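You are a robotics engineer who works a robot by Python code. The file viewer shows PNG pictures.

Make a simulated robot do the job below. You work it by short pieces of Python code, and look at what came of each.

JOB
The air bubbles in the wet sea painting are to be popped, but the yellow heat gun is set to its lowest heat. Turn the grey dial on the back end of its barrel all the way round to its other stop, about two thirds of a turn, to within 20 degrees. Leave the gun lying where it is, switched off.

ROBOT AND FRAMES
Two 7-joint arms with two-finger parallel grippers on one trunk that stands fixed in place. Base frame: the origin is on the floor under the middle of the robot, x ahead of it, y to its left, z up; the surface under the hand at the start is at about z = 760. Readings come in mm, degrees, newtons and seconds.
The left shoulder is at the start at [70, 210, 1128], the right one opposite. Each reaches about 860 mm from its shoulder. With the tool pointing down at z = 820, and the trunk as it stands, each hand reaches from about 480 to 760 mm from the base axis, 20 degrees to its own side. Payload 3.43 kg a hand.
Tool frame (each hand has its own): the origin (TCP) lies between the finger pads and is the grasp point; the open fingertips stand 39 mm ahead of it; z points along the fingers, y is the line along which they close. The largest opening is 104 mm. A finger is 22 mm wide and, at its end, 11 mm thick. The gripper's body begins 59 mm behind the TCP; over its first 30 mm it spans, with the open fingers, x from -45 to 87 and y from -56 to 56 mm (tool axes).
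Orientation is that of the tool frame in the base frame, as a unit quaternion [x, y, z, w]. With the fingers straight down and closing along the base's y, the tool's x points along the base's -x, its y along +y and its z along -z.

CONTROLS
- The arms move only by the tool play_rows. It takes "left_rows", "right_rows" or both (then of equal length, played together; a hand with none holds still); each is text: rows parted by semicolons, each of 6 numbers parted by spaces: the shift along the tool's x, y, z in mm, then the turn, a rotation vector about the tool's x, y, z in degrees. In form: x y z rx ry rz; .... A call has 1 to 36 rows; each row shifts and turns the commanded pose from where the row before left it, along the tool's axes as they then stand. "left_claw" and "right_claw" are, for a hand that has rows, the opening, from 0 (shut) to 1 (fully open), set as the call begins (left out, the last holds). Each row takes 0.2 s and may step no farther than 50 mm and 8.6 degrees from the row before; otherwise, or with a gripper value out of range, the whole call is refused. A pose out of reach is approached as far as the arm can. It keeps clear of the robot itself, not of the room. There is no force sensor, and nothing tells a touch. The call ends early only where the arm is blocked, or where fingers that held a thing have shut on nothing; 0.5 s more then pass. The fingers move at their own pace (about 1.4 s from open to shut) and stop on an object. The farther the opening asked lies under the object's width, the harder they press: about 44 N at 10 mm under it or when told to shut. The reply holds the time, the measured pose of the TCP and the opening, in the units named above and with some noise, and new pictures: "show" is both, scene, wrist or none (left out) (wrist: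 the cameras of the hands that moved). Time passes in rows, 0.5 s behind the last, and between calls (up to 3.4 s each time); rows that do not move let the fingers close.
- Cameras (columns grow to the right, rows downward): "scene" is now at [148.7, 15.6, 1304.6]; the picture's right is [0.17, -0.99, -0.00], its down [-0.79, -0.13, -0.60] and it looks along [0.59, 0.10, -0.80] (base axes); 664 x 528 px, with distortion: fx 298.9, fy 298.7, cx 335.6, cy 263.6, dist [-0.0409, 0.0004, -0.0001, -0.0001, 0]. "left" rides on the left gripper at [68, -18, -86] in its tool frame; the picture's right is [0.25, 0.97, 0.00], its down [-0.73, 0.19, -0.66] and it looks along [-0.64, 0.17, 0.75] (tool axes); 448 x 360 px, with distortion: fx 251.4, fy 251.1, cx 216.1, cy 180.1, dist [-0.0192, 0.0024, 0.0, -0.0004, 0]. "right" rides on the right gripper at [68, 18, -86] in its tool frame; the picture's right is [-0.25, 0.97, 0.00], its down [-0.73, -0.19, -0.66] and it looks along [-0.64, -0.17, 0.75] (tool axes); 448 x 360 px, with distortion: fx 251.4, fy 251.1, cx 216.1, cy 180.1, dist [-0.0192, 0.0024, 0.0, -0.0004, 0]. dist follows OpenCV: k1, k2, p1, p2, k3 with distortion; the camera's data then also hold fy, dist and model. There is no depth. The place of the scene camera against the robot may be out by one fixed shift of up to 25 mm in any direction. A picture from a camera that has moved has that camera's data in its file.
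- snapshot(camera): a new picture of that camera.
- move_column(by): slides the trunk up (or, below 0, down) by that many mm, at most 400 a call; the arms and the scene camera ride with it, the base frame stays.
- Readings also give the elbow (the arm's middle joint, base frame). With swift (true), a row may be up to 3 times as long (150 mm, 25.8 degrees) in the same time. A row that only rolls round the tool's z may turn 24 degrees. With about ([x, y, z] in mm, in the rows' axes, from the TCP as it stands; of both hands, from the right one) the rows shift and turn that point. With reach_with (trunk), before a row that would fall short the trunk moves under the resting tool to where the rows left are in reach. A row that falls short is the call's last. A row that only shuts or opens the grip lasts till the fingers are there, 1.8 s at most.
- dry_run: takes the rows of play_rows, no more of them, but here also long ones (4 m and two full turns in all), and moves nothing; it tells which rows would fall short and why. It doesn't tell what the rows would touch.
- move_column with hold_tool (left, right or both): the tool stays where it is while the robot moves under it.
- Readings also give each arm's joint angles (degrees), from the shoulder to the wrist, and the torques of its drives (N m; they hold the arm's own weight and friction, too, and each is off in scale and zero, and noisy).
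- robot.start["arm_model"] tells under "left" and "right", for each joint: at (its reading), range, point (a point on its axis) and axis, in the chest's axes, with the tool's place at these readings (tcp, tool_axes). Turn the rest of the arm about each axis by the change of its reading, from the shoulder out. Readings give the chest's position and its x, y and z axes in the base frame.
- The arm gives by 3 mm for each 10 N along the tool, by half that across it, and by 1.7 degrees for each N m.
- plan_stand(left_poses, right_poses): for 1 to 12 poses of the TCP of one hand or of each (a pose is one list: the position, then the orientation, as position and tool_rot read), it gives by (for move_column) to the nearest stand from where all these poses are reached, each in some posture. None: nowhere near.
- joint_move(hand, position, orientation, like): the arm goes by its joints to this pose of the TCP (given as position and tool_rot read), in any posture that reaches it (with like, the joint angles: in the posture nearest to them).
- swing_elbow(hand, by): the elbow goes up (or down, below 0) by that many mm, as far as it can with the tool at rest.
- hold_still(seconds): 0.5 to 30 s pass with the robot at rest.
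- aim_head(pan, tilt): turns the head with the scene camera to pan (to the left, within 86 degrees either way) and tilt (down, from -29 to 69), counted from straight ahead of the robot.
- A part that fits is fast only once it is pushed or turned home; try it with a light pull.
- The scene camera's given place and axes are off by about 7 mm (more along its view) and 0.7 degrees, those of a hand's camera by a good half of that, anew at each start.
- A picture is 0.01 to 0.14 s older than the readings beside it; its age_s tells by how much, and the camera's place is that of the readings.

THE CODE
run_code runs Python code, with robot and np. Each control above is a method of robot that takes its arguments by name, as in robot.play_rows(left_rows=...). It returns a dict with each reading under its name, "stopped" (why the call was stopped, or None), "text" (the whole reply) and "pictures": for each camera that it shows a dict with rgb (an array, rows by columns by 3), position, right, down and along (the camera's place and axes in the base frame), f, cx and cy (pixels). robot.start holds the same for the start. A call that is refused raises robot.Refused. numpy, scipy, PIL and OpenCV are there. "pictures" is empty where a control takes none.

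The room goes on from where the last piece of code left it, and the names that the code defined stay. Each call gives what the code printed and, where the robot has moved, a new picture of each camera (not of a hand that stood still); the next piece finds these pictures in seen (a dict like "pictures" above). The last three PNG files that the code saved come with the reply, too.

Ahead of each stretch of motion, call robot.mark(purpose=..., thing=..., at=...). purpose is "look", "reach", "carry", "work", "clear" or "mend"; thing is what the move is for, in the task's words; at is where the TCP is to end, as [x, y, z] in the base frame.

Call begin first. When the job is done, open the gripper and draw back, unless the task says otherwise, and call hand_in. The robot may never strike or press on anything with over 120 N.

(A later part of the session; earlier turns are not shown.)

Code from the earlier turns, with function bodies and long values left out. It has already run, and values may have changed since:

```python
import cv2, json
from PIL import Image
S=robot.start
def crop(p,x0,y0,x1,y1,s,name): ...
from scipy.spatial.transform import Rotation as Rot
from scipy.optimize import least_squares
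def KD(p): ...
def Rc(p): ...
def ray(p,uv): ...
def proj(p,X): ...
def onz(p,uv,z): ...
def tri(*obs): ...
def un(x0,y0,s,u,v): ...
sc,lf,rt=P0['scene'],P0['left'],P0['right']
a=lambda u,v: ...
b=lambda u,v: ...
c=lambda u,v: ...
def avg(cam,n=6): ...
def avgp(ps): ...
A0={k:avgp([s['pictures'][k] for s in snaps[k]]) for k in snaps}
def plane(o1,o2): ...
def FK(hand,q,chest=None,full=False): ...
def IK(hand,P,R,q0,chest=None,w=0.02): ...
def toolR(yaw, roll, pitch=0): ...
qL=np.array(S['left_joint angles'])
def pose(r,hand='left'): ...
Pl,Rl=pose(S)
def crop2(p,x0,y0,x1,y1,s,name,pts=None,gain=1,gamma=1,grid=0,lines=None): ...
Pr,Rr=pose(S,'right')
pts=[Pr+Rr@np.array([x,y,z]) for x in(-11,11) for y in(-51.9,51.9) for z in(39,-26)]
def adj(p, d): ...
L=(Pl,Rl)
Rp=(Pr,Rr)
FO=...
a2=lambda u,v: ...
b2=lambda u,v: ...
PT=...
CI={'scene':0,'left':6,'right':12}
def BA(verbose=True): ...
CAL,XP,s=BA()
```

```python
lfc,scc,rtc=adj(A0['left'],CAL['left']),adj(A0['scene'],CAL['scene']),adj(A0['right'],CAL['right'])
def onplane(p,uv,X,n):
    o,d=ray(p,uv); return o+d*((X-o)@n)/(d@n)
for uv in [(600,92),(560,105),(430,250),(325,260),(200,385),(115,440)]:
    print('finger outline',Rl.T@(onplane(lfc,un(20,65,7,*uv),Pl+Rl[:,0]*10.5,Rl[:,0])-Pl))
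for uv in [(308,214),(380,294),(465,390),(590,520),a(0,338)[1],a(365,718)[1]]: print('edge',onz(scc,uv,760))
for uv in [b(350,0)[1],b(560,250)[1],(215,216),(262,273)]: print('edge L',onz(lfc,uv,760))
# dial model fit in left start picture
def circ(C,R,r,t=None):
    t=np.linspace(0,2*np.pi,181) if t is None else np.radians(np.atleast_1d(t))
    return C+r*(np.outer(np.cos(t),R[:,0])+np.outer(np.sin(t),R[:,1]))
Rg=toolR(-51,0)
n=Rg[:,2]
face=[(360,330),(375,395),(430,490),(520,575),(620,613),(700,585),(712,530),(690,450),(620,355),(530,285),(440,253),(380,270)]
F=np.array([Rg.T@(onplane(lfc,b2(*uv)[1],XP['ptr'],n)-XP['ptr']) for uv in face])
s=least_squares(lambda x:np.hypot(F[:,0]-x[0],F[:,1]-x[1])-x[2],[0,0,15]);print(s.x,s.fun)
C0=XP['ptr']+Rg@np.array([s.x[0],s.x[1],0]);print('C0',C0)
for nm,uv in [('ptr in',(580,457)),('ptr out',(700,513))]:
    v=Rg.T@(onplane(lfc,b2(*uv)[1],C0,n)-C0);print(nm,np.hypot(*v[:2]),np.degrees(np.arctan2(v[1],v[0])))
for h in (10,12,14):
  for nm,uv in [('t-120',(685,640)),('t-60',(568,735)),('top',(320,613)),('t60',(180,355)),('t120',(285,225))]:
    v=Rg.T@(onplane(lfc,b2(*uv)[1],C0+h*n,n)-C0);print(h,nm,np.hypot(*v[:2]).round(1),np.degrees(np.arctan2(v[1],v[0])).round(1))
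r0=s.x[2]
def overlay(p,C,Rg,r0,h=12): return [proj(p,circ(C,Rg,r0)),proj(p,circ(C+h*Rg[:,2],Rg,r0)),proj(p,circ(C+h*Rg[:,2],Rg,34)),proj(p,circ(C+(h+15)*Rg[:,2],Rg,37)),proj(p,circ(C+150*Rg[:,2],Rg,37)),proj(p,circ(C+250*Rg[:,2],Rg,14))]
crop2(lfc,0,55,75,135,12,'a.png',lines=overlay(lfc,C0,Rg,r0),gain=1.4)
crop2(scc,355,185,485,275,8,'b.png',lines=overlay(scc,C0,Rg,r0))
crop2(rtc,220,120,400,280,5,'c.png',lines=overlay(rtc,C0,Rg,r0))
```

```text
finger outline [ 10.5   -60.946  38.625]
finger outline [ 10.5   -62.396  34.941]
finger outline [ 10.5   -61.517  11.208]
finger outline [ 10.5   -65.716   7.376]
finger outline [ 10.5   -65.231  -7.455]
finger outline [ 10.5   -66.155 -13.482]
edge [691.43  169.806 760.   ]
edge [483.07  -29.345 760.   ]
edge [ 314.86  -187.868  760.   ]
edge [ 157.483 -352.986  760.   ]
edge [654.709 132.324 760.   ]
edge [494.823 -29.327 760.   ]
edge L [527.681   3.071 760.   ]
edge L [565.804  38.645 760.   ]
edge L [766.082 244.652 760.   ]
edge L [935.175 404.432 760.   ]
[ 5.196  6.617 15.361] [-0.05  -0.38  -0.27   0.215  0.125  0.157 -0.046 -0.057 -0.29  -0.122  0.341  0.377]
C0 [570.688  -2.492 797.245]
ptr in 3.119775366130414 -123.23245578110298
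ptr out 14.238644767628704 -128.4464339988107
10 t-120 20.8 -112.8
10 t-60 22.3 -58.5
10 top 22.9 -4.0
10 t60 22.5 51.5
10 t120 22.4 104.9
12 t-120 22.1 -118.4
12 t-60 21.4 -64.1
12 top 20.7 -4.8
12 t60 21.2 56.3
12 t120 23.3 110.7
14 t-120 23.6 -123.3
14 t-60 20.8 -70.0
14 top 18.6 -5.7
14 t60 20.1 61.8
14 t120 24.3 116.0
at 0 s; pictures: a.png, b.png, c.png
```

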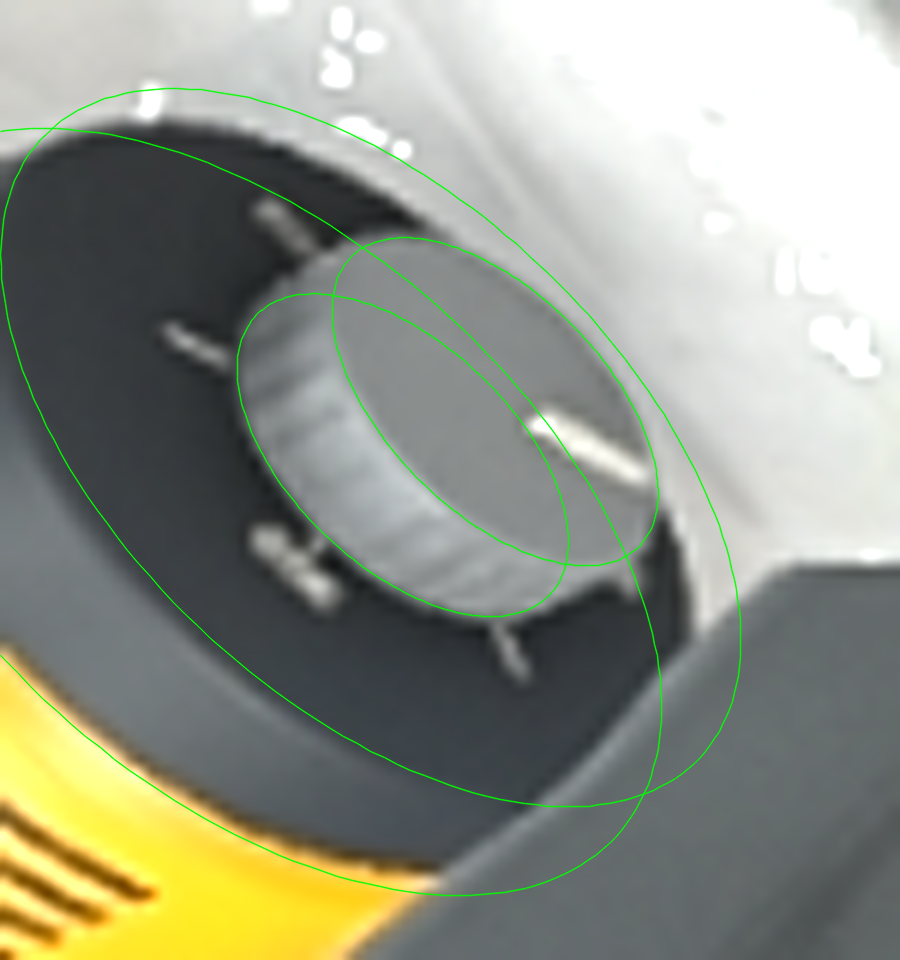

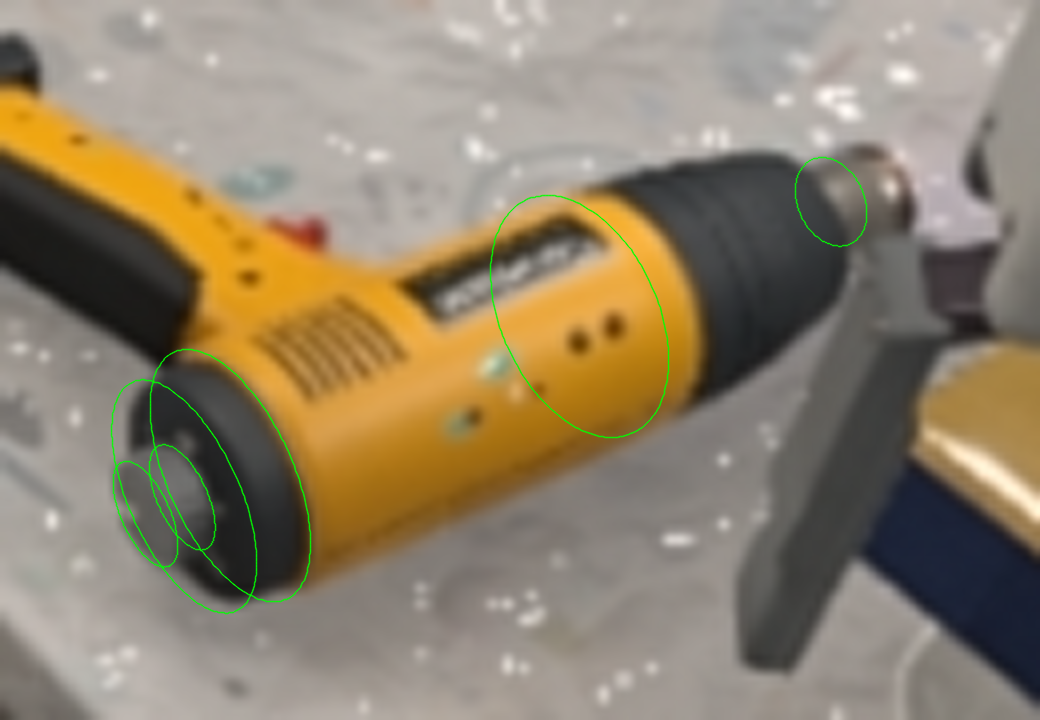

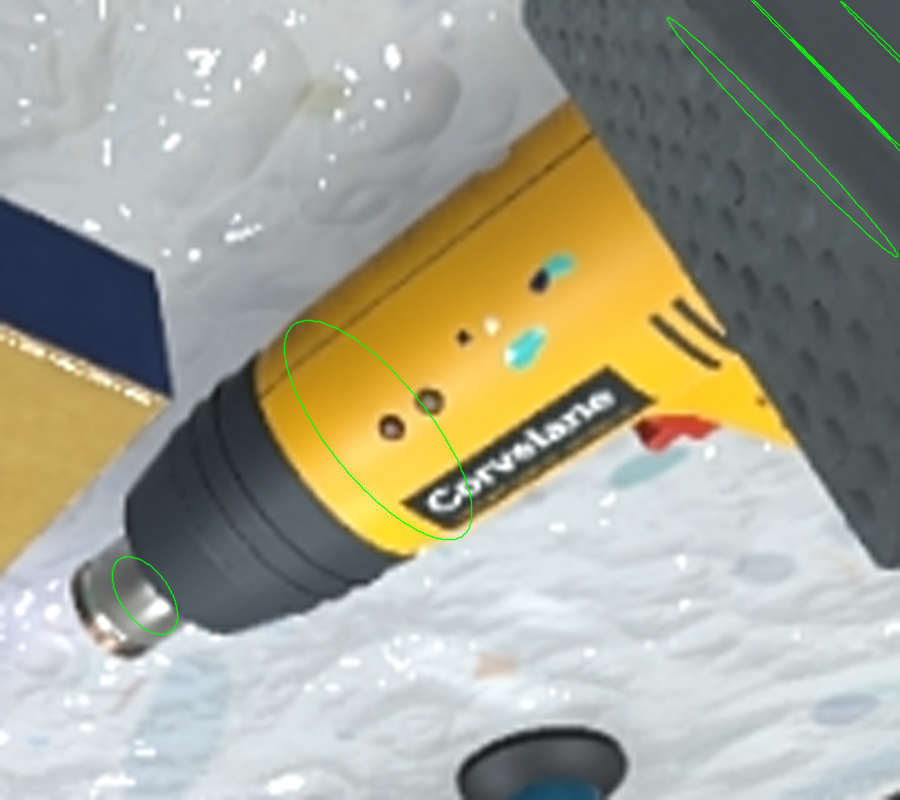

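```python
from scipy.spatial.transform import Slerp
def rows_from(poses):
    out=[]
    for (p0,r0_),(p1,r1_) in zip(poses[:-1],poses[1:]):
        out.append(np.r_[r0_.T@(p1-p0),Rot.from_matrix(r0_.T@r1_).as_rotvec(degrees=True)])
    return out
def txt(rows): return '; '.join(' '.join('%.3f'%v for v in r) for r in rows)
def ease(N,ramp=2):
    v=np.array([min(1,(i+.7)/ramp,(N-i-.3)/ramp) for i in range(N)]);return np.r_[0,np.cumsum(v)/v.sum()].clip(0,1)
def line(A,B,N,ramp=2):
    sl=Slerp([0,1],Rot.from_matrix([A[1],B[1]]))
    return [(A[0]+(B[0]-A[0])*t,sl(t).as_matrix()) for t in ease(N,ramp)]
YAW=-51.4
for roll in (150,165):
    Rpre=toolR(YAW,roll);n=Rpre[:,2];Ppre=C0-n*(39+50)
    path=line((Pl,Rl),(Ppre,Rpre),14)
    rows=rows_from(path);print(np.abs(rows).max(0),max(np.linalg.norm(r[3:]) for r in rows))
    q=qL.copy()
    for P,R in path[1:]:
        q,e=IK('left',P,R,q,w=.05)
        tips=[P+R@np.array([x,y,39]) for x in(-11,11) for y in(-62,62)]
        print(q.round(),round(e,1),FK('left',q,full=True)[2][3].round(),[(round((t-[527.7,3,0])@[.69,-.72,0]),round(t[2])) for t in tips])
    print(robot.dry_run(left_rows=txt(rows+[[0,0,30,0,0,0]]*2+[[0,0,0,0,0,20.5]]*12))['text'])
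```

```text
[12.402  7.279 16.624  4.755  5.537  1.359] 7.424269141456867
[ 116.   33. -104.  108.  -82.   19.  164.] 0.0 [ 358.  377. 1257.] [(-96, 939), (-184, 935), (-111, 938), (-199, 934)]
[ 113.   36. -102.  112.  -77.   13.  166.] 0.0 [ 353.  395. 1243.] [(-86, 932), (-172, 920), (-101, 929), (-187, 917)]
[ 110.   40. -101.  118.  -71.    5.  166.] 0.0 [ 346.  415. 1224.] [(-76, 924), (-157, 902), (-91, 919), (-173, 897)]
[ 107.   44. -101.  122.  -65.   -3.  165.] 0.0 [ 339.  433. 1203.] [(-66, 916), (-142, 886), (-81, 909), (-157, 879)]
[ 102.   47. -100.  125.  -59.  -11.  160.] 0.0 [ 330.  450. 1178.] [(-57, 909), (-127, 870), (-72, 900), (-141, 861)]
[  96.   50. -100.  127.  -50.  -19.  153.] 0.0 [ 319.  465. 1150.] [(-50, 901), (-112, 855), (-63, 890), (-125, 845)]
[  89.   54. -100.  128.  -39.  -25.  142.] 0.0 [ 306.  478. 1118.] [(-43, 894), (-96, 842), (-55, 881), (-109, 829)]
[ 80.  56. -99. 127. -24. -28. 128.] 0.0 [ 290.  488. 1086.] [(-37, 886), (-81, 829), (-48, 872), (-92, 815)]
[ 71.  57. -99. 125.  -9. -27. 113.] 0.0 [ 276.  492. 1053.] [(-32, 878), (-67, 817), (-42, 862), (-76, 801)]
[ 63.  56. -99. 122.   5. -22. 100.] 0.0 [ 267.  489. 1022.] [(-28, 869), (-52, 806), (-36, 852), (-60, 789)]
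[ 56.  54. -99. 117.  17. -15.  91.] 0.0 [261. 480. 993.] [(-25, 860), (-39, 796), (-31, 842), (-44, 778)]
[ 50.  51. -99. 110.  26.  -6.  86.] 0.0 [258. 466. 965.] [(-23, 850), (-26, 786), (-26, 832), (-29, 768)]
[ 46.  47. -98. 104.  32.   2.  83.] 0.0 [257. 450. 941.] [(-21, 842), (-15, 779), (-23, 823), (-17, 760)]
[ 44.  46. -98. 101.  34.   6.  82.] 0.0 [257. 443. 932.] [(-20, 838), (-11, 776), (-21, 819), (-12, 757)]
every row is in reach
[12.916  7.489 16.363  4.028  6.166  2.303] 7.71692168873504
[ 116.   33. -104.  108.  -82.   19.  164.] 0.0 [ 358.  376. 1258.] [(-96, 938), (-184, 935), (-111, 938), (-199, 935)]
[ 114.   36. -103.  113.  -77.   12.  165.] 0.0 [ 354.  393. 1245.] [(-87, 931), (-171, 921), (-102, 928), (-187, 918)]
[ 111.   39. -102.  119.  -72.    4.  165.] 0.0 [ 348.  412. 1227.] [(-77, 922), (-156, 904), (-93, 917), (-171, 899)]
[ 107.   42. -101.  123.  -66.   -5.  163.] 0.0 [ 342.  428. 1206.] [(-68, 914), (-140, 889), (-83, 906), (-156, 882)]
[ 103.   46. -101.  126.  -60.  -14.  159.] 0.0 [ 335.  444. 1182.] [(-59, 905), (-124, 875), (-74, 895), (-139, 865)]
[  97.   49. -101.  128.  -52.  -23.  150.] 0.0 [ 325.  459. 1153.] [(-52, 896), (-109, 862), (-66, 884), (-123, 850)]
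[  89.   53. -100.  129.  -40.  -30.  137.] 0.0 [ 311.  474. 1119.] [(-45, 888), (-93, 849), (-58, 874), (-106, 835)]
[ 80.  55. -99. 128. -24. -33. 120.] 0.0 [ 293.  486. 1083.] [(-40, 879), (-78, 838), (-51, 863), (-90, 822)]
[ 70.  57. -99. 126.  -7. -31. 102.] 0.0 [ 277.  490. 1049.] [(-35, 869), (-64, 828), (-44, 852), (-73, 810)]
[ 62.  56. -99. 123.   8. -26.  87.] 0.0 [ 266.  487. 1017.] [(-30, 860), (-50, 818), (-38, 841), (-58, 799)]
[ 55.  54. -99. 117.  19. -17.  77.] 0.0 [261. 478. 989.] [(-27, 849), (-37, 809), (-33, 829), (-42, 789)]
[ 50.  50. -99. 111.  27.  -7.  71.] 0.0 [258. 465. 963.] [(-24, 838), (-24, 801), (-27, 817), (-27, 780)]
[ 46.  47. -99. 104.  33.   2.  68.] 0.0 [258. 450. 941.] [(-22, 828), (-14, 794), (-23, 807), (-16, 773)]
[ 45.  46. -99. 101.  35.   6.  68.] 0.0 [258. 443. 932.] [(-21, 824), (-10, 792), (-22, 803), (-11, 771)]
every row is in reach
at 0 s; pictures: scene
```

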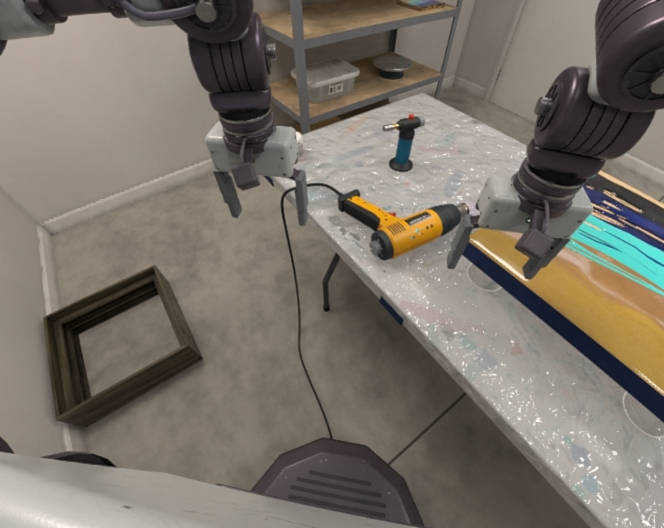

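```python
ROLL0=145
Rpre=toolR(YAW,ROLL0);n=Rpre[:,2];Ppre=C0-n*(39+50)
rows=rows_from(line((Pl,Rl),(Ppre,Rpre),13))
print(max(np.linalg.norm(r[3:]) for r in rows))
robot.mark(purpose='reach',thing='grey dial of the heat gun',at=[round(float(v),1) for v in C0-n*30])
r1=robot.play_rows(left_rows=txt(rows),left_claw=0.43)
print(r1['text']);print(Ppre)
cmd=(Ppre,Rpre)
A1={k:avg(k) for k in('left','scene')}
l1,s1=adj(A1['left'],CAL['left']),adj(A1['scene'],CAL['scene'])
Rg=toolR(YAW,0)
crop2(l1,0,0,448,360,2,'a.png',lines=overlay(l1,C0,Rg,r0),gain=1.3)
```

```text
8.004243225067025
time: 3.8
left_position: [515.7, 67.6, 798.0]
left_tool_rot: [0.103, 0.701, -0.483, 0.515]
left_gripper_width: 44.9
left_joint angles: [44.6, 45.9, -98.4, 101.5, 34.3, 5.5, 87.2]
left_joint torques: [12.2, 5.64, 6.7, 5.81, 1.77, 0.72, 0.0]
left_elbow: [256.0, 444.8, 933.9]
right_position: [450.8, -177.5, 966.4]
right_tool_rot: [-0.001, 1.0, 0.0, 0.0]
right_gripper_width: 103.9
right_joint angles: [114.6, 34.8, -101.1, 117.1, -83.7, 19.3, 171.4]
right_joint torques: [13.52, -4.81, 4.74, -2.59, -0.11, 0.12, 0.07]
right_elbow: [353.9, -388.9, 1250.3]
left joints allow a turn about the tool's z of: [270.0, -90.0]
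trunk travel left (down, up): [-623.0, 317.0]
chest position: [3.6, 1.2, 1127.2]
chest axes: [[1.0, 0.0, -0.0036], [0.0, 1.0, -0.0003], [0.0036, 0.0003, 1.0]]
head pan, tilt: [9.5, 52.7]
[515.162  67.063 797.245]
at 4 s; pictures: scene, left, a.png
```

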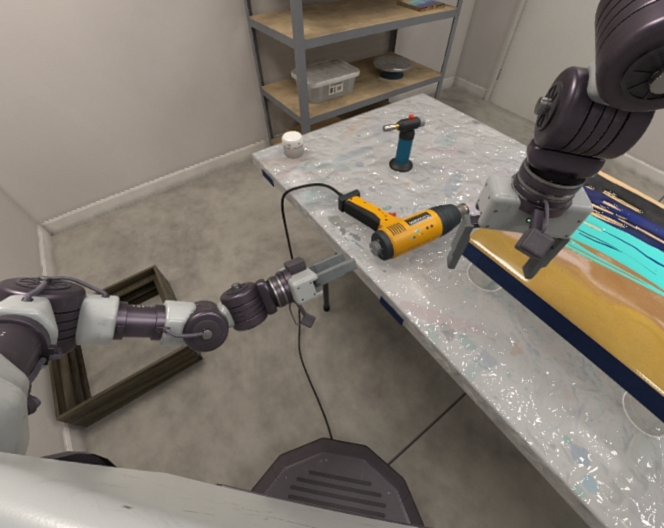

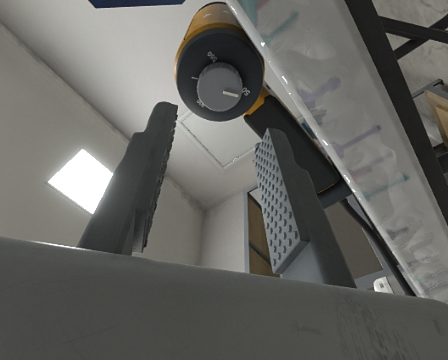

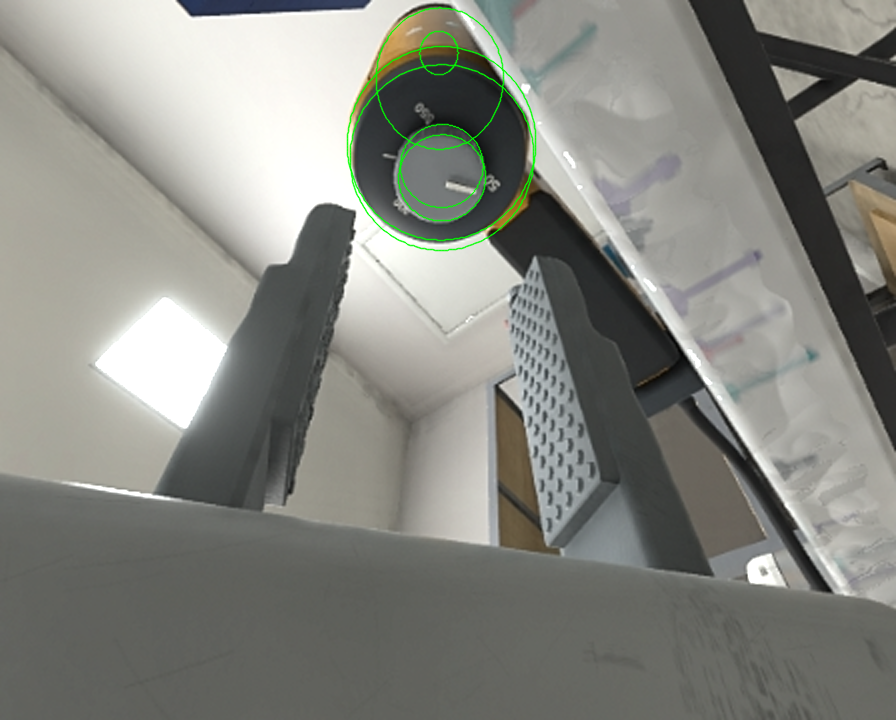

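```python
P1,R1=pose(r1)
print(R1.T@(A1['left']['position']-P1),R1.T@Rc(A1['left']))
pts=[P1+R1@np.array([x,y,z]) for x in(-10.5,10.5) for y in(-23.3,23.3) for z in(38.9,-30)]
crop2(l1,170,25,270,130,10,'a.png',gain=1.7)
crop2(l1,110,90,330,290,5,'b.png',proj(l1,pts),gain=1.6)
crop2(s1,300,215,420,300,9,'c.png',proj(s1,pts))
```

```text
[ 68.045 -19.568 -86.659] [[ 0.254 -0.73  -0.635]
 [ 0.967  0.191  0.167]
 [-0.001 -0.656  0.755]]
at 4 s; pictures: a.png, b.png, c.png
```

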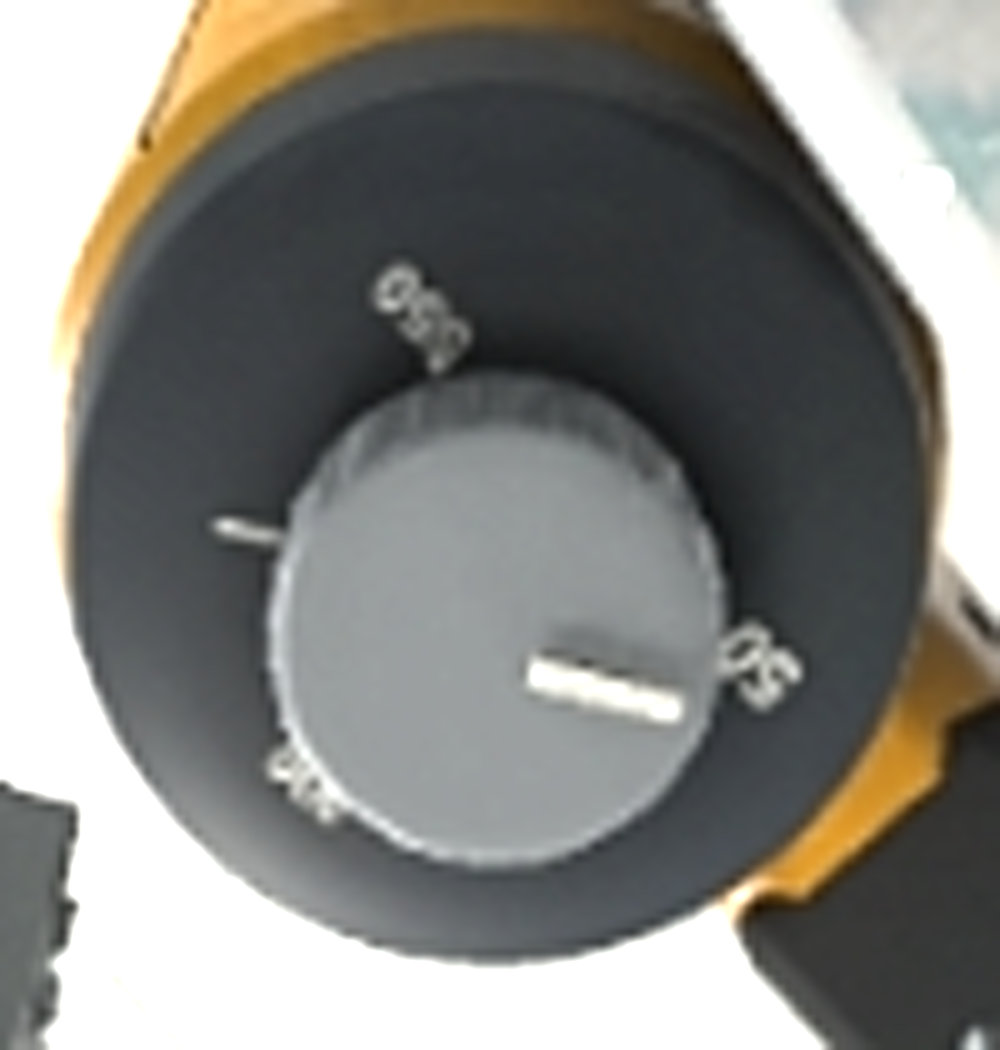

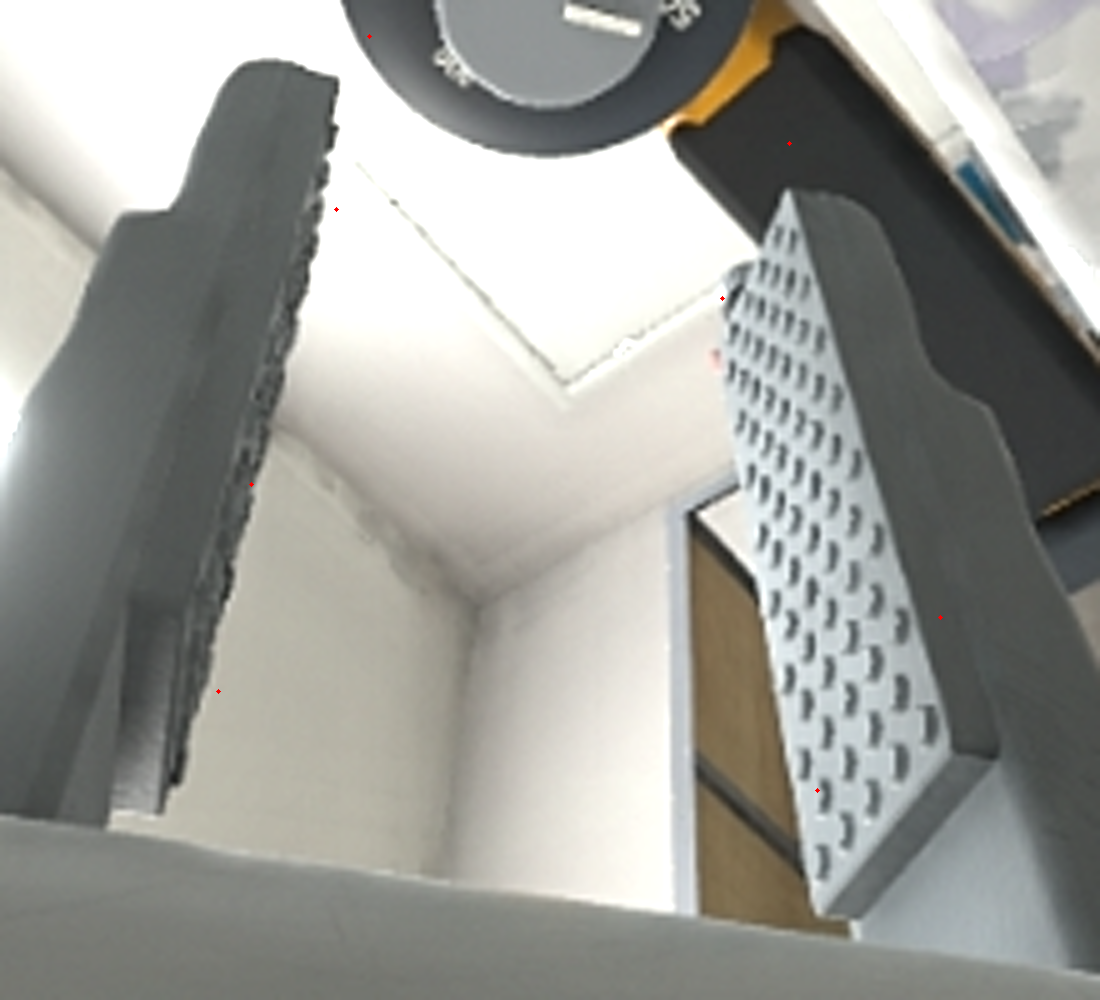

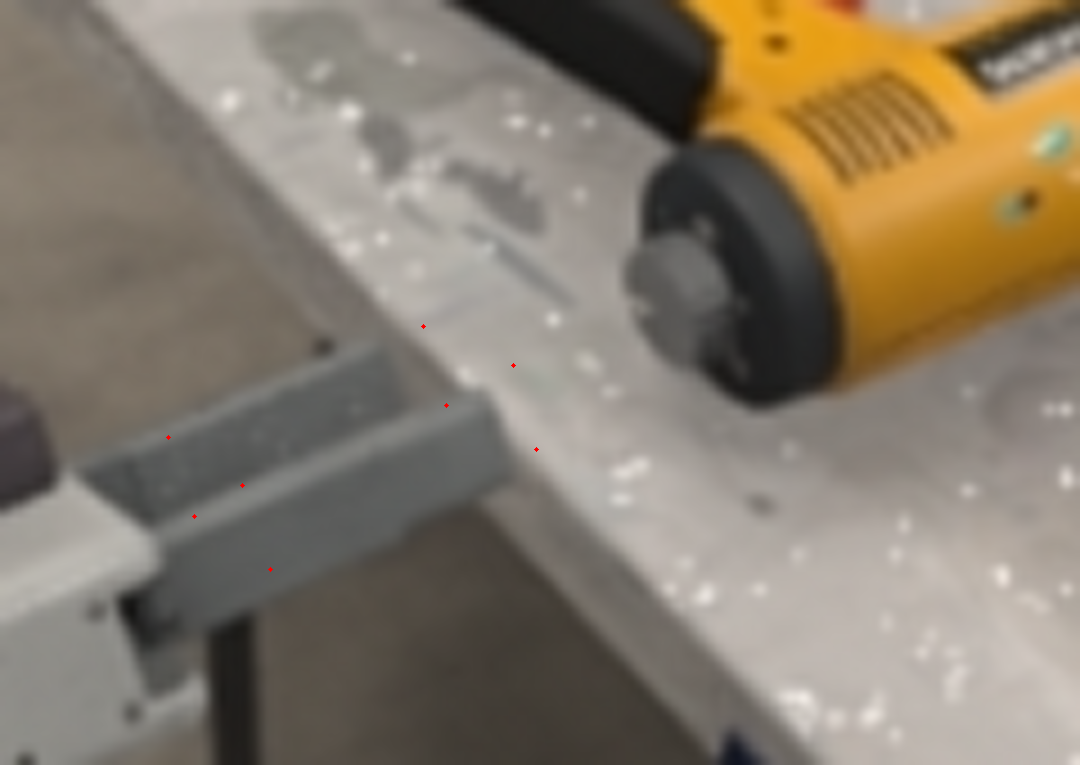

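```python
from scipy.ndimage import map_coordinates, gaussian_filter1d
def edges(p,pc,C,R,r,ts,span=1.8,sign=0):
    g=np.asarray(p['rgb'],float).mean(2); out=[]
    for t in ts:
        u=proj(pc,circ(C,R,r,t))[0];tg=proj(pc,circ(C,R,r,t+1))[0]-proj(pc,circ(C,R,r,t-1))[0]
        nn=np.array([tg[1],-tg[0]]);nn/=np.linalg.norm(nn)
        if nn@(u-proj(pc,C)[0])<0: nn=-nn
        s=np.arange(-span-1,span+1.01,.05);v=map_coordinates(g,[u[1]+s*nn[1],u[0]+s*nn[0]],order=3)
        d=gaussian_filter1d(v,6,order=1);d=np.abs(d) if sign==0 else d*sign;d[np.abs(s)>span]=0
        out.append(u+s[d.argmax()]*nn)
    return np.array(out)
d1=lambda u,v:un(170,25,10,u,v)
face1=[d1(*uv) for uv in [(500,424),(420,436),(580,438),(350,485),(650,485),(290,590),(283,650),(300,735),(400,840),(500,864),(600,836),(680,760),(715,670),(712,590)]]
base1=[d1(*uv) for uv in [(500,369),(430,378),(570,380),(360,418),(640,420),(310,480),(695,490)]]
cap1=[d1(*uv) for uv in [(500,80),(380,98),(620,97),(250,170),(750,170),(130,310),(870,310),(74,520),(925,480),(100,680),(905,660),(200,840),(800,835),(350,938),(500,965),(640,942)]]
yel1=[d1(*uv) for uv in [(520,22),(400,35),(640,42),(280,90),(180,185),(110,300)]]
face0=[b2(*uv)[1] for uv in face]
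base0=[b2(*uv)[1] for uv in [(257,400),(270,345),(280,490),(350,585),(440,650),(530,672)]]
cap0=[b2(*uv)[1] for uv in [(170,131),(300,157),(430,225),(735,570),(750,660),(30,470),(150,660),(300,790)]]
yel0=[b2(*uv)[1] for uv in [(10,705),(130,810),(280,900),(440,945)]]
FO1=[]
for uv,sx,sy,tip in [((337,76),1,-1,1),((789,188),1,1,1),((952,752),1,1,0),((818,914),-1,1,0),((182,606),1,-1,0),((163,814),-1,-1,0),((721,338),-1,1,1)]:
    FO1.append((un(110,90,5,*uv),sx,sy,tip))
FS1=[(un(300,215,9,*uv),sx,sy) for uv,sx,sy in [((386,346),-1,1),((478,386),-1,-1)]]
MT=np.array([68.2,-18.3,-86.4]);MR=Rot.from_matrix([Rl.T@Rc(lf),R1.T@Rc(A1['left'])]).mean().as_matrix()
def toolof(p):
    R=Rc(p)@MR.T; return np.array(p['position'])-R@MT,R
print(toolof(lf)[0],Pl,toolof(A1['left'])[0],P1,toolof(seen['left'])[0],cmd[0])
print(A1['scene']['position'],A1['scene']['along'],sc['position'],sc['along'])
def cres(p,uvs,C,R,r):
    out=[]
    for uv in uvs:
        v=R.T@(onplane(p,uv,C,R[:,2])-C);t=np.degrees(np.arctan2(v[1],v[0]))
        q=proj(p,circ(C,R,r,[t-1,t,t+1]));tg=q[2]-q[0];tg/=np.linalg.norm(tg)
        out.append((uv[0]-q[1][0])*tg[1]-(uv[1]-q[1][1])*tg[0])
    return np.array(out)
def mv(p,e):
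    # small error of the reported pose of the hand: shift and turn about the TCP (base axes)
    P,R=toolof(p);Q=Rot.from_rotvec(e[3:],degrees=True).as_matrix();q=dict(p)
    q['position']=P+e[:3]+Q@(p['position']-P);q['right'],q['down'],q['along']=(Q@Rc(p)).T;return q
names=list(PT);nP=len(names)
extra={'top':d1(303,785),'t60':d1(247,530),'t120':d1(420,315),'ptr':d1(606,692)}
def f(x):
    r=[];hw,zt,zb,dy=x[18:22];dz=x[22];C=x[23:26];R=toolR(x[26],0,x[27]);rd,h,rc,hy,ry=x[28:33];e1=x[33:39];X=x[39:].reshape(-1,3)
    n=R[:,2]
    for cn,p,uv,(P,Rr_),w,sx,sy,tip in FO:
        if Rr_ is Rl: P,Rr_=toolof(lf)
        r+=list((proj(adj(p,x[CI[cn]:CI[cn]+6]),P+Rr_@np.array([sx*hw,sy*(w/2+dy),zt if tip else zb]))[0]-uv)/.5)
    p1=mv(A1['left'],e1);P,Rr_=toolof(p1);c1=adj(p1,x[6:12]);c0=adj(lf,x[6:12]);cs=adj(sc,x[:6])
    for uv,sx,sy,tip in FO1: r+=list((proj(c1,P+Rr_@np.array([sx*hw,sy*(44.8/2+dy),(zt if tip else zb)+dz]))[0]-uv)/.5)
    for uv,sx,sy in FS1: r+=list((proj(cs,P+Rr_@np.array([sx*hw,sy*(44.8/2+dy),zt+dz]))[0]-uv)/.6)
    for i,nm in enumerate(names):
        for cn,p,uv in PT[nm]: r+=list((proj(adj(p,x[CI[cn]:CI[cn]+6]),X[i])[0]-uv)/(.4 if nm!='noz' else 1.))
        if nm in extra: r+=list((proj(c1,X[i])[0]-extra[nm])/.6)
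    r+=list((R.T@(X[names.index('noz')]-C))[:2]/.5)
    for p,u,CC,rr in [(c0,face0,C,rd),(c0,base0,C+h*n,rd),(c0,cap0,C+h*n,rc),(c0,yel0,C+hy*n,ry),(c1,face1,C,rd),(c1,base1,C+h*n,rd),(c1,cap1,C+h*n,rc),(c1,yel1,C+hy*n,ry)]:
        r+=list(cres(p,u,CC,R,rr)/.5)
    r+=list(x[0:3]/15)+list(x[3:6]/.6)+list(x[6:9]/[3,3,5])+list(x[9:12]/.35)+list(x[12:15]/[3,3,5])+list(x[15:18]/.35)
    r+=[(hw-11)/.5,(zt-39)/.5,dy/.6]+list(e1[:3]/.7)+list(e1[3:]/.15)
    return np.array(r)
x0=np.r_[CAL['scene'],CAL['left'],CAL['right'],10.5,39,-30,.8,-9,C0,YAW,0,15.3,12,31,27,35,np.zeros(6),np.array([XP[k] for k in names]).ravel()]
sol=least_squares(f,x0,loss='soft_l1',max_nfev=15);x=sol.x;sd=np.sqrt(np.diag(np.linalg.inv(sol.jac.T@sol.jac)))
for nm,sl in [('scene',slice(0,6)),('left',slice(6,12)),('right',slice(12,18)),('finger',slice(18,23)),('C,yaw,pitch',slice(23,28)),('dims',slice(28,33)),('e1',slice(33,39))]: print(nm,x[sl],sd[sl])
print(sol.fun.round(1))
C1=x[23:26];Rg1=toolR(x[26],0,x[27]);XP1=dict(zip(names,x[39:].reshape(-1,3)))
for k in ['ptr','top','t60','t120','spot','blot']:
    v=Rg1.T@(XP1[k]-C1);print(k,XP1[k],v,np.degrees(np.arctan2(v[1],v[0])))
P,R=toolof(mv(A1['left'],x[33:39]));print('dial in tool',R.T@(C1-P),R.T@Rg1[:,2])
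```

```text
[488.434 177.133 981.213] [488.7 176.7 980.6] [514.885  67.218 798.668] [515.7  67.6 798. ] [514.885  67.218 798.668] [515.162  67.063 797.245]
[ 148.    16.  1305.2] [ 0.595  0.1   -0.797] [ 148.7   15.6 1304.6] [ 0.595  0.1   -0.798]
scene [ 6.265  9.324 10.247  0.139  0.151  0.111] [2.88  1.806 1.003 0.183 0.284 0.098]
left [ 0.067  2.53   0.472  0.161 -0.28  -0.383] [0.245 0.429 0.592 0.13  0.116 0.075]
right [-2.861 -3.777  8.978 -0.013  0.072 -0.341] [0.419 0.445 0.553 0.134 0.189 0.095]
finger [ 10.529  39.153 -29.961   1.027 -10.834] [0.08  0.457 0.525 0.174 0.173]
C,yaw,pitch [570.412  -2.618 797.676 -51.295   0.384] [0.633 0.533 0.685 0.393 0.401]
dims [15.386 15.825 32.529 29.137 34.219] [0.113 0.405 0.193 0.719 0.339]
e1 [ 0.073 -0.31   0.135 -0.032  0.008 -0.024] [0.555 0.536 0.651 0.152 0.149 0.144]
[-0.6 -0.8  0.2 -0.5 -0.3  0.8 -2.3  0.3 -0.3  0.8  0.1 -0.5 -0.3 -0.5  0.1 -0.5 -0.1  0.6  0.5  0.1 -0.3 -1.1  0.4  0.7  0.  -1.3 -0.5 -0.1  0.2
  1.2 -0.3 -0.6  0.1 -0.  -0.7  0.1 -0.2 -0.2  0.4  0.5 -0.5 -0.4 -0.2  0.4  1.3  0.5  0.5  0.2  0.8 -3.6 -0.1 -0.7  1.4  1.  -0.8  0.2 -0.7  3.9
  0.  -0.5 -0.6 -0.5  0.  -1.3  0.3 -0.2 -0.2 -0.3  0.3  0.1 -0.2 -0.2  0.3  0.4  0.5  0.5  0.1  0.1 -0.   0.2  0.8  0.5  1.7  1.  -2.4 -0.6  0.1
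 -0.2  0.1 -0.1  0.  -0.1  0.  -0.  -0.1  0.4 -0.1  0.2 -0.   0.1 -0.   0.   0.1 -0.7 -0.  -0.4  0.1 -0.4 -0.  -0.2  0.1 -0.3 -0.  -0.2  0.  -0.1
 -0.  -0.  -0.2  0.6 -0.   0.4 -0.1  0.7  0.   0.3 -0.1  0.4  0.   0.2  0.  -0.1  0.  -0.  -0.6 -0.2  0.1  0.8 -0.2  0.2 -0.1 -0.6 -0.3  0.4  0.4
  0.5 -0.1 -0.3 -0.7 -0.6  0.3  0.7 -4.7 -0.5 -5.3 -4.3 -3.1 -0.9 -0.1 -0.6 -1.2  0.1 -1.   0.1  1.6  2.1 -0.  -0.5 -0.2  0.2  0.5  1.1  0.7  0.2
  0.1 -0.1  0.   0.8  1.5  1.7  0.9 -0.   0.   0.2 -2.  -1.2 -1.7 -0.3 -0.8  1.   0.9  2.   2.   1.8  0.5 -0.1 -0.4 -1.1 -0.8 -1.1 -0.6 -1.2 -0.1
 -0.8  0.3  0.3  0.4  0.7  0.6  1.1 -0.2 -1.4 -1.2  0.4  0.6  0.7  0.2  0.3  0.2  0.   0.8  0.1  0.5 -0.8 -1.1 -1.  -1.3  1.8 -0.   0.2 -1.  -0.9
  0.3  1.7  0.1 -0.4  0.2 -0.2  0.1 -0.2]
ptr [575.245   2.101 793.507] [-4.174 -6.722 -0.633] -121.83457002902331
top [579.009 -10.575 818.983] [21.384 -1.734 11.442] -4.635178282246436
t60 [565.666 -21.482 808.894] [11.296 15.499 11.678] 53.914161881078144
t120 [562.416 -23.58  790.01 ] [-7.59  19.348 11.409] 111.41838634542816
spot [544.78  -33.211 760.63 ] [-36.992  39.133   8.094] 133.3894974741984
blot [646.784  74.911 762.66 ] [ -35.101 -108.079  -12.51 ] -107.99225275656498
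dial in tool [ 0.496  0.54  88.937] [-0.001  0.005  1.   ]
at 4 s; pictures: none, as the robot has not moved
```

```python
cap0_,cap1_=cap0,cap1
cap0,cap1=[],[]
FO1=[o for i,o in enumerate(FO1) if i!=6]
def f2(y):
    x=y[:-1];C=x[23:26];R=toolR(x[26],0,x[27])
    c1=adj(mv(A1['left'],x[33:39]),x[6:12]);c0=adj(lf,x[6:12])
    return np.r_[f(x),cres(c0,cap0_,C+y[-1]*R[:,2],R,x[30])/.8,cres(c1,cap1_,C+y[-1]*R[:,2],R,x[30])/.8]
sol=least_squares(f2,np.r_[x,16],loss='soft_l1',max_nfev=12);x=sol.x[:-1];hc=sol.x[-1];sd=np.sqrt(np.diag(np.linalg.inv(sol.jac.T@sol.jac)))
for nm,sl in [('scene',slice(0,6)),('left',slice(6,12)),('right',slice(12,18)),('finger',slice(18,23)),('C,yaw,pitch',slice(23,28)),('dims',slice(28,33)),('e1',slice(33,39))]: print(nm,x[sl],sd[sl])
print(hc,np.sqrt(np.mean(sol.fun**2)),np.sort(np.abs(sol.fun))[-8:])
C1=x[23:26];Rg1=toolR(x[26],0,x[27]);XP1=dict(zip(names,x[39:].reshape(-1,3)))
for k in ['ptr','top','t60','t120','spot','blot']:
    v=Rg1.T@(XP1[k]-C1);print(k,XP1[k],v,np.degrees(np.arctan2(v[1],v[0])))
P,R=toolof(mv(A1['left'],x[33:39]));print('dial in tool',R.T@(C1-P),R.T@Rg1[:,2]);dial_t=R.T@(C1-P)
CAL={k:x[CI[k]:CI[k]+6].copy() for k in CI};DIM=x[28:33].copy()
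def overlay(p,C=None,R=None):
    C=C1 if C is None else C;R=Rg1 if R is None else R;n=R[:,2];rd,h,rc,hy,ry=DIM
    return [proj(p,circ(C,R,rd)),proj(p,circ(C+h*n,R,rd)),proj(p,circ(C+hc*n,R,rc)),proj(p,circ(C+hy*n,R,ry))]
l1=adj(mv(A1['left'],x[33:39]),CAL['left']);lfc=adj(A0['left'],CAL['left']);scc=adj(A0['scene'],CAL['scene'])
def ang(p,uv,h):
    v=Rg1.T@(onplane(p,uv,C1+h*Rg1[:,2],Rg1[:,2])-C1);return round(np.hypot(*v[:2]),1),round(np.degrees(np.arctan2(v[1],v[0])),1)
for nm,uv,h in [('ptr in',(530,675),-.6),('ptr out',(682,710),-.6),('50',(762,665),11.5),('550',(420,315),11.5),('tick550',(438,368),11.5),('tick out',(215,523),11.5),('tick in',(280,538),11.5),('300',(303,785),11.5)]: print(nm,ang(l1,d1(*uv),h))
crop2(l1,170,25,270,130,8,'a.png',gain=1.7,lines=overlay(l1))
crop2(lfc,0,55,75,135,10,'b.png',lines=overlay(lfc),gain=1.4)
```

```text
scene [ 6.372  9.2   10.195  0.127  0.137  0.115] [2.867 1.805 0.997 0.184 0.283 0.097]
left [ 0.054  2.531  0.484  0.17  -0.269 -0.394] [0.245 0.424 0.593 0.13  0.116 0.075]
right [-2.811 -3.772  9.01  -0.007  0.048 -0.336] [0.418 0.439 0.554 0.134 0.189 0.096]
finger [ 10.544  39.123 -29.937   1.017 -10.863] [0.08  0.449 0.519 0.178 0.171]
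C,yaw,pitch [570.432  -2.501 797.68  -51.468   0.475] [0.63  0.529 0.688 0.449 0.465]
dims [15.586 12.582 32.616 29.273 34.126] [0.118 0.468 0.225 0.725 0.342]
e1 [ 0.077 -0.218  0.137 -0.049 -0.008 -0.006] [0.556 0.52  0.652 0.159 0.149 0.142]
16.495052102347664 0.6340002674200224 [1.403 1.423 1.695 1.755 1.802 2.244 2.563 3.49 ]
ptr [575.24    2.167 793.524] [-4.161 -6.67  -0.622] -121.95911361856855
top [579.004 -10.507 819.001] [21.417 -1.719 11.426] -4.588689128209956
t60 [565.666 -21.413 808.92 ] [11.338 15.509 11.732] 53.83058055437269
t120 [562.385 -23.497 790.064] [-7.521 19.374 11.475] 111.21554277026561
spot [544.774 -33.176 760.636] [-36.976  39.18    8.32 ] 133.34284468981798
blot [646.724  74.967 762.678] [ -35.109 -107.939  -12.784] -108.01814120336284
dial in tool [ 0.525  0.56  88.926] [0.003 0.003 1.   ]
ptr in (np.float64(2.5), np.float64(-107.5))
ptr out (np.float64(13.6), np.float64(-123.3))
50 (np.float64(20.6), np.float64(-124.8))
550 (np.float64(20.2), np.float64(113.8))
tick550 (np.float64(16.5), np.float64(114.5))
tick out (np.float64(21.6), np.float64(54.1))
tick in (np.float64(16.7), np.float64(54.4))
300 (np.float64(21.5), np.float64(-4.1))
at 4 s; pictures: a.png, b.png
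```

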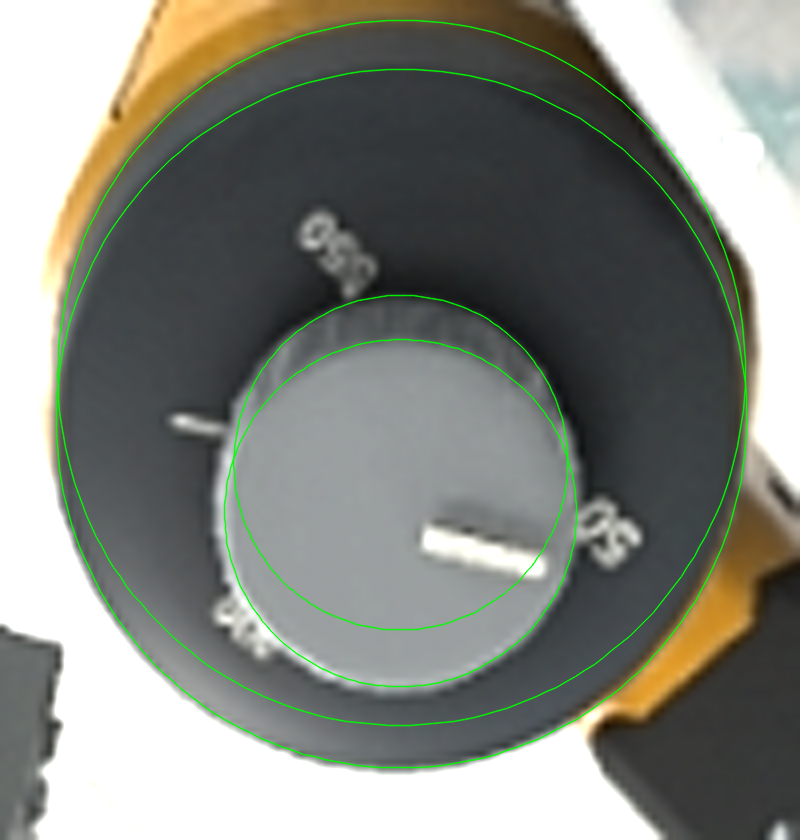

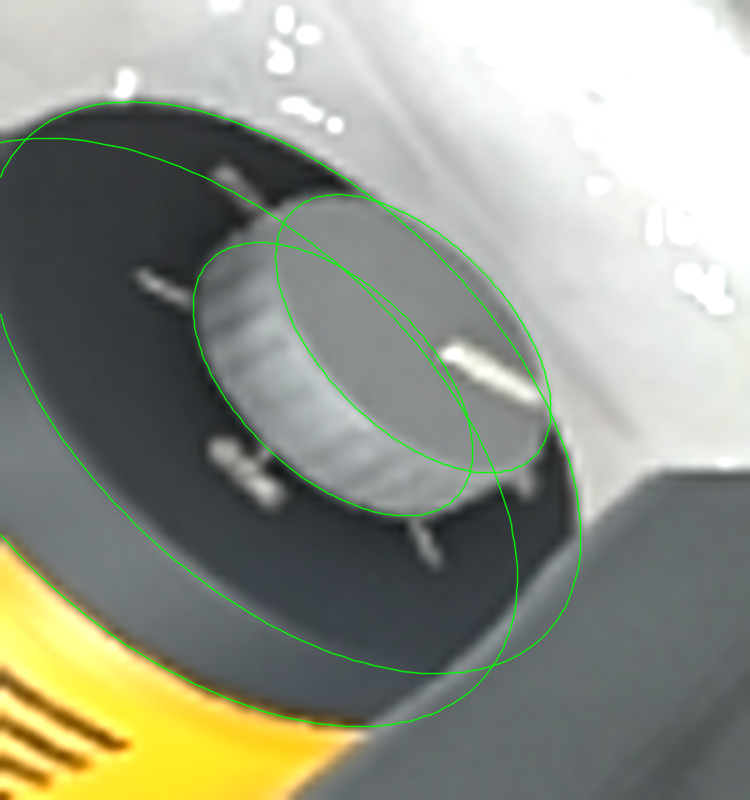

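```python
def advance(cmd,rows):
    P,R=cmd
    for r in rows:
        r=np.array(r,float);P=P+R@r[:3];R=R@Rot.from_rotvec(r[3:],degrees=True).as_matrix()
    return P,R
d=np.array([0.4,0.3,70.8,0,0,0]);w=np.array([12,20,19,12,6,2.]);rows=[d*k for k in w/w.sum()]
cmd2=advance(cmd,rows)
robot.mark(purpose='reach',thing='grey dial of the heat gun',at=[round(float(v),1) for v in cmd2[0]])
r2=robot.play_rows(left_rows=txt(rows),left_claw=0.385);cmd=cmd2
print(r2['text']);print(cmd[0])
A2={k:avg(k) for k in('left','scene')}
l2,s2=adj(A2['left'],CAL['left']),adj(A2['scene'],CAL['scene'])
P,R=toolof(A2['left']);print(P,R.T@(C1-P))
crop2(l2,130,60,300,230,6,'a.png',gain=1.7)
crop2(l2,130,60,300,230,6,'b.png',gain=1.7,lines=overlay(l2))
crop2(s2,320,200,440,290,9,'c.png')
```

```text
time: 5.3
left_position: [558.3, 12.5, 798.2]
left_tool_rot: [0.1, 0.699, -0.486, 0.515]
left_gripper_width: 39.9
left_joint angles: [47.4, 36.1, -96.8, 93.2, 31.9, 2.8, 90.1]
left_joint torques: [14.26, 2.76, 6.91, 5.12, 1.73, 0.67, 0.06]
left_elbow: [294.1, 396.2, 918.3]
right_position: [450.7, -177.4, 966.0]
right_tool_rot: [-0.001, 1.0, 0.0, 0.0]
right_gripper_width: 103.9
right_joint angles: [114.7, 34.8, -101.0, 117.1, -83.7, 19.3, 171.5]
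right_joint torques: [13.15, -3.48, 5.63, -1.85, -0.12, 0.1, 0.05]
right_elbow: [353.9, -388.9, 1250.3]
left joints allow a turn about the tool's z of: [280.0, -90.0]
trunk travel left (down, up): [-623.0, 317.0]
chest position: [4.9, 0.7, 1126.3]
chest axes: [[1.0, 0.0, -0.0039], [0.0, 1.0, 0.0], [0.0039, 0.0, 1.0]]
head pan, tilt: [9.5, 52.7]
[559.346  11.742 796.746]
[558.218  11.807 797.203] [-0.716  0.321 18.802]
at 5 s; pictures: scene, left, a.png, b.png, c.png
```

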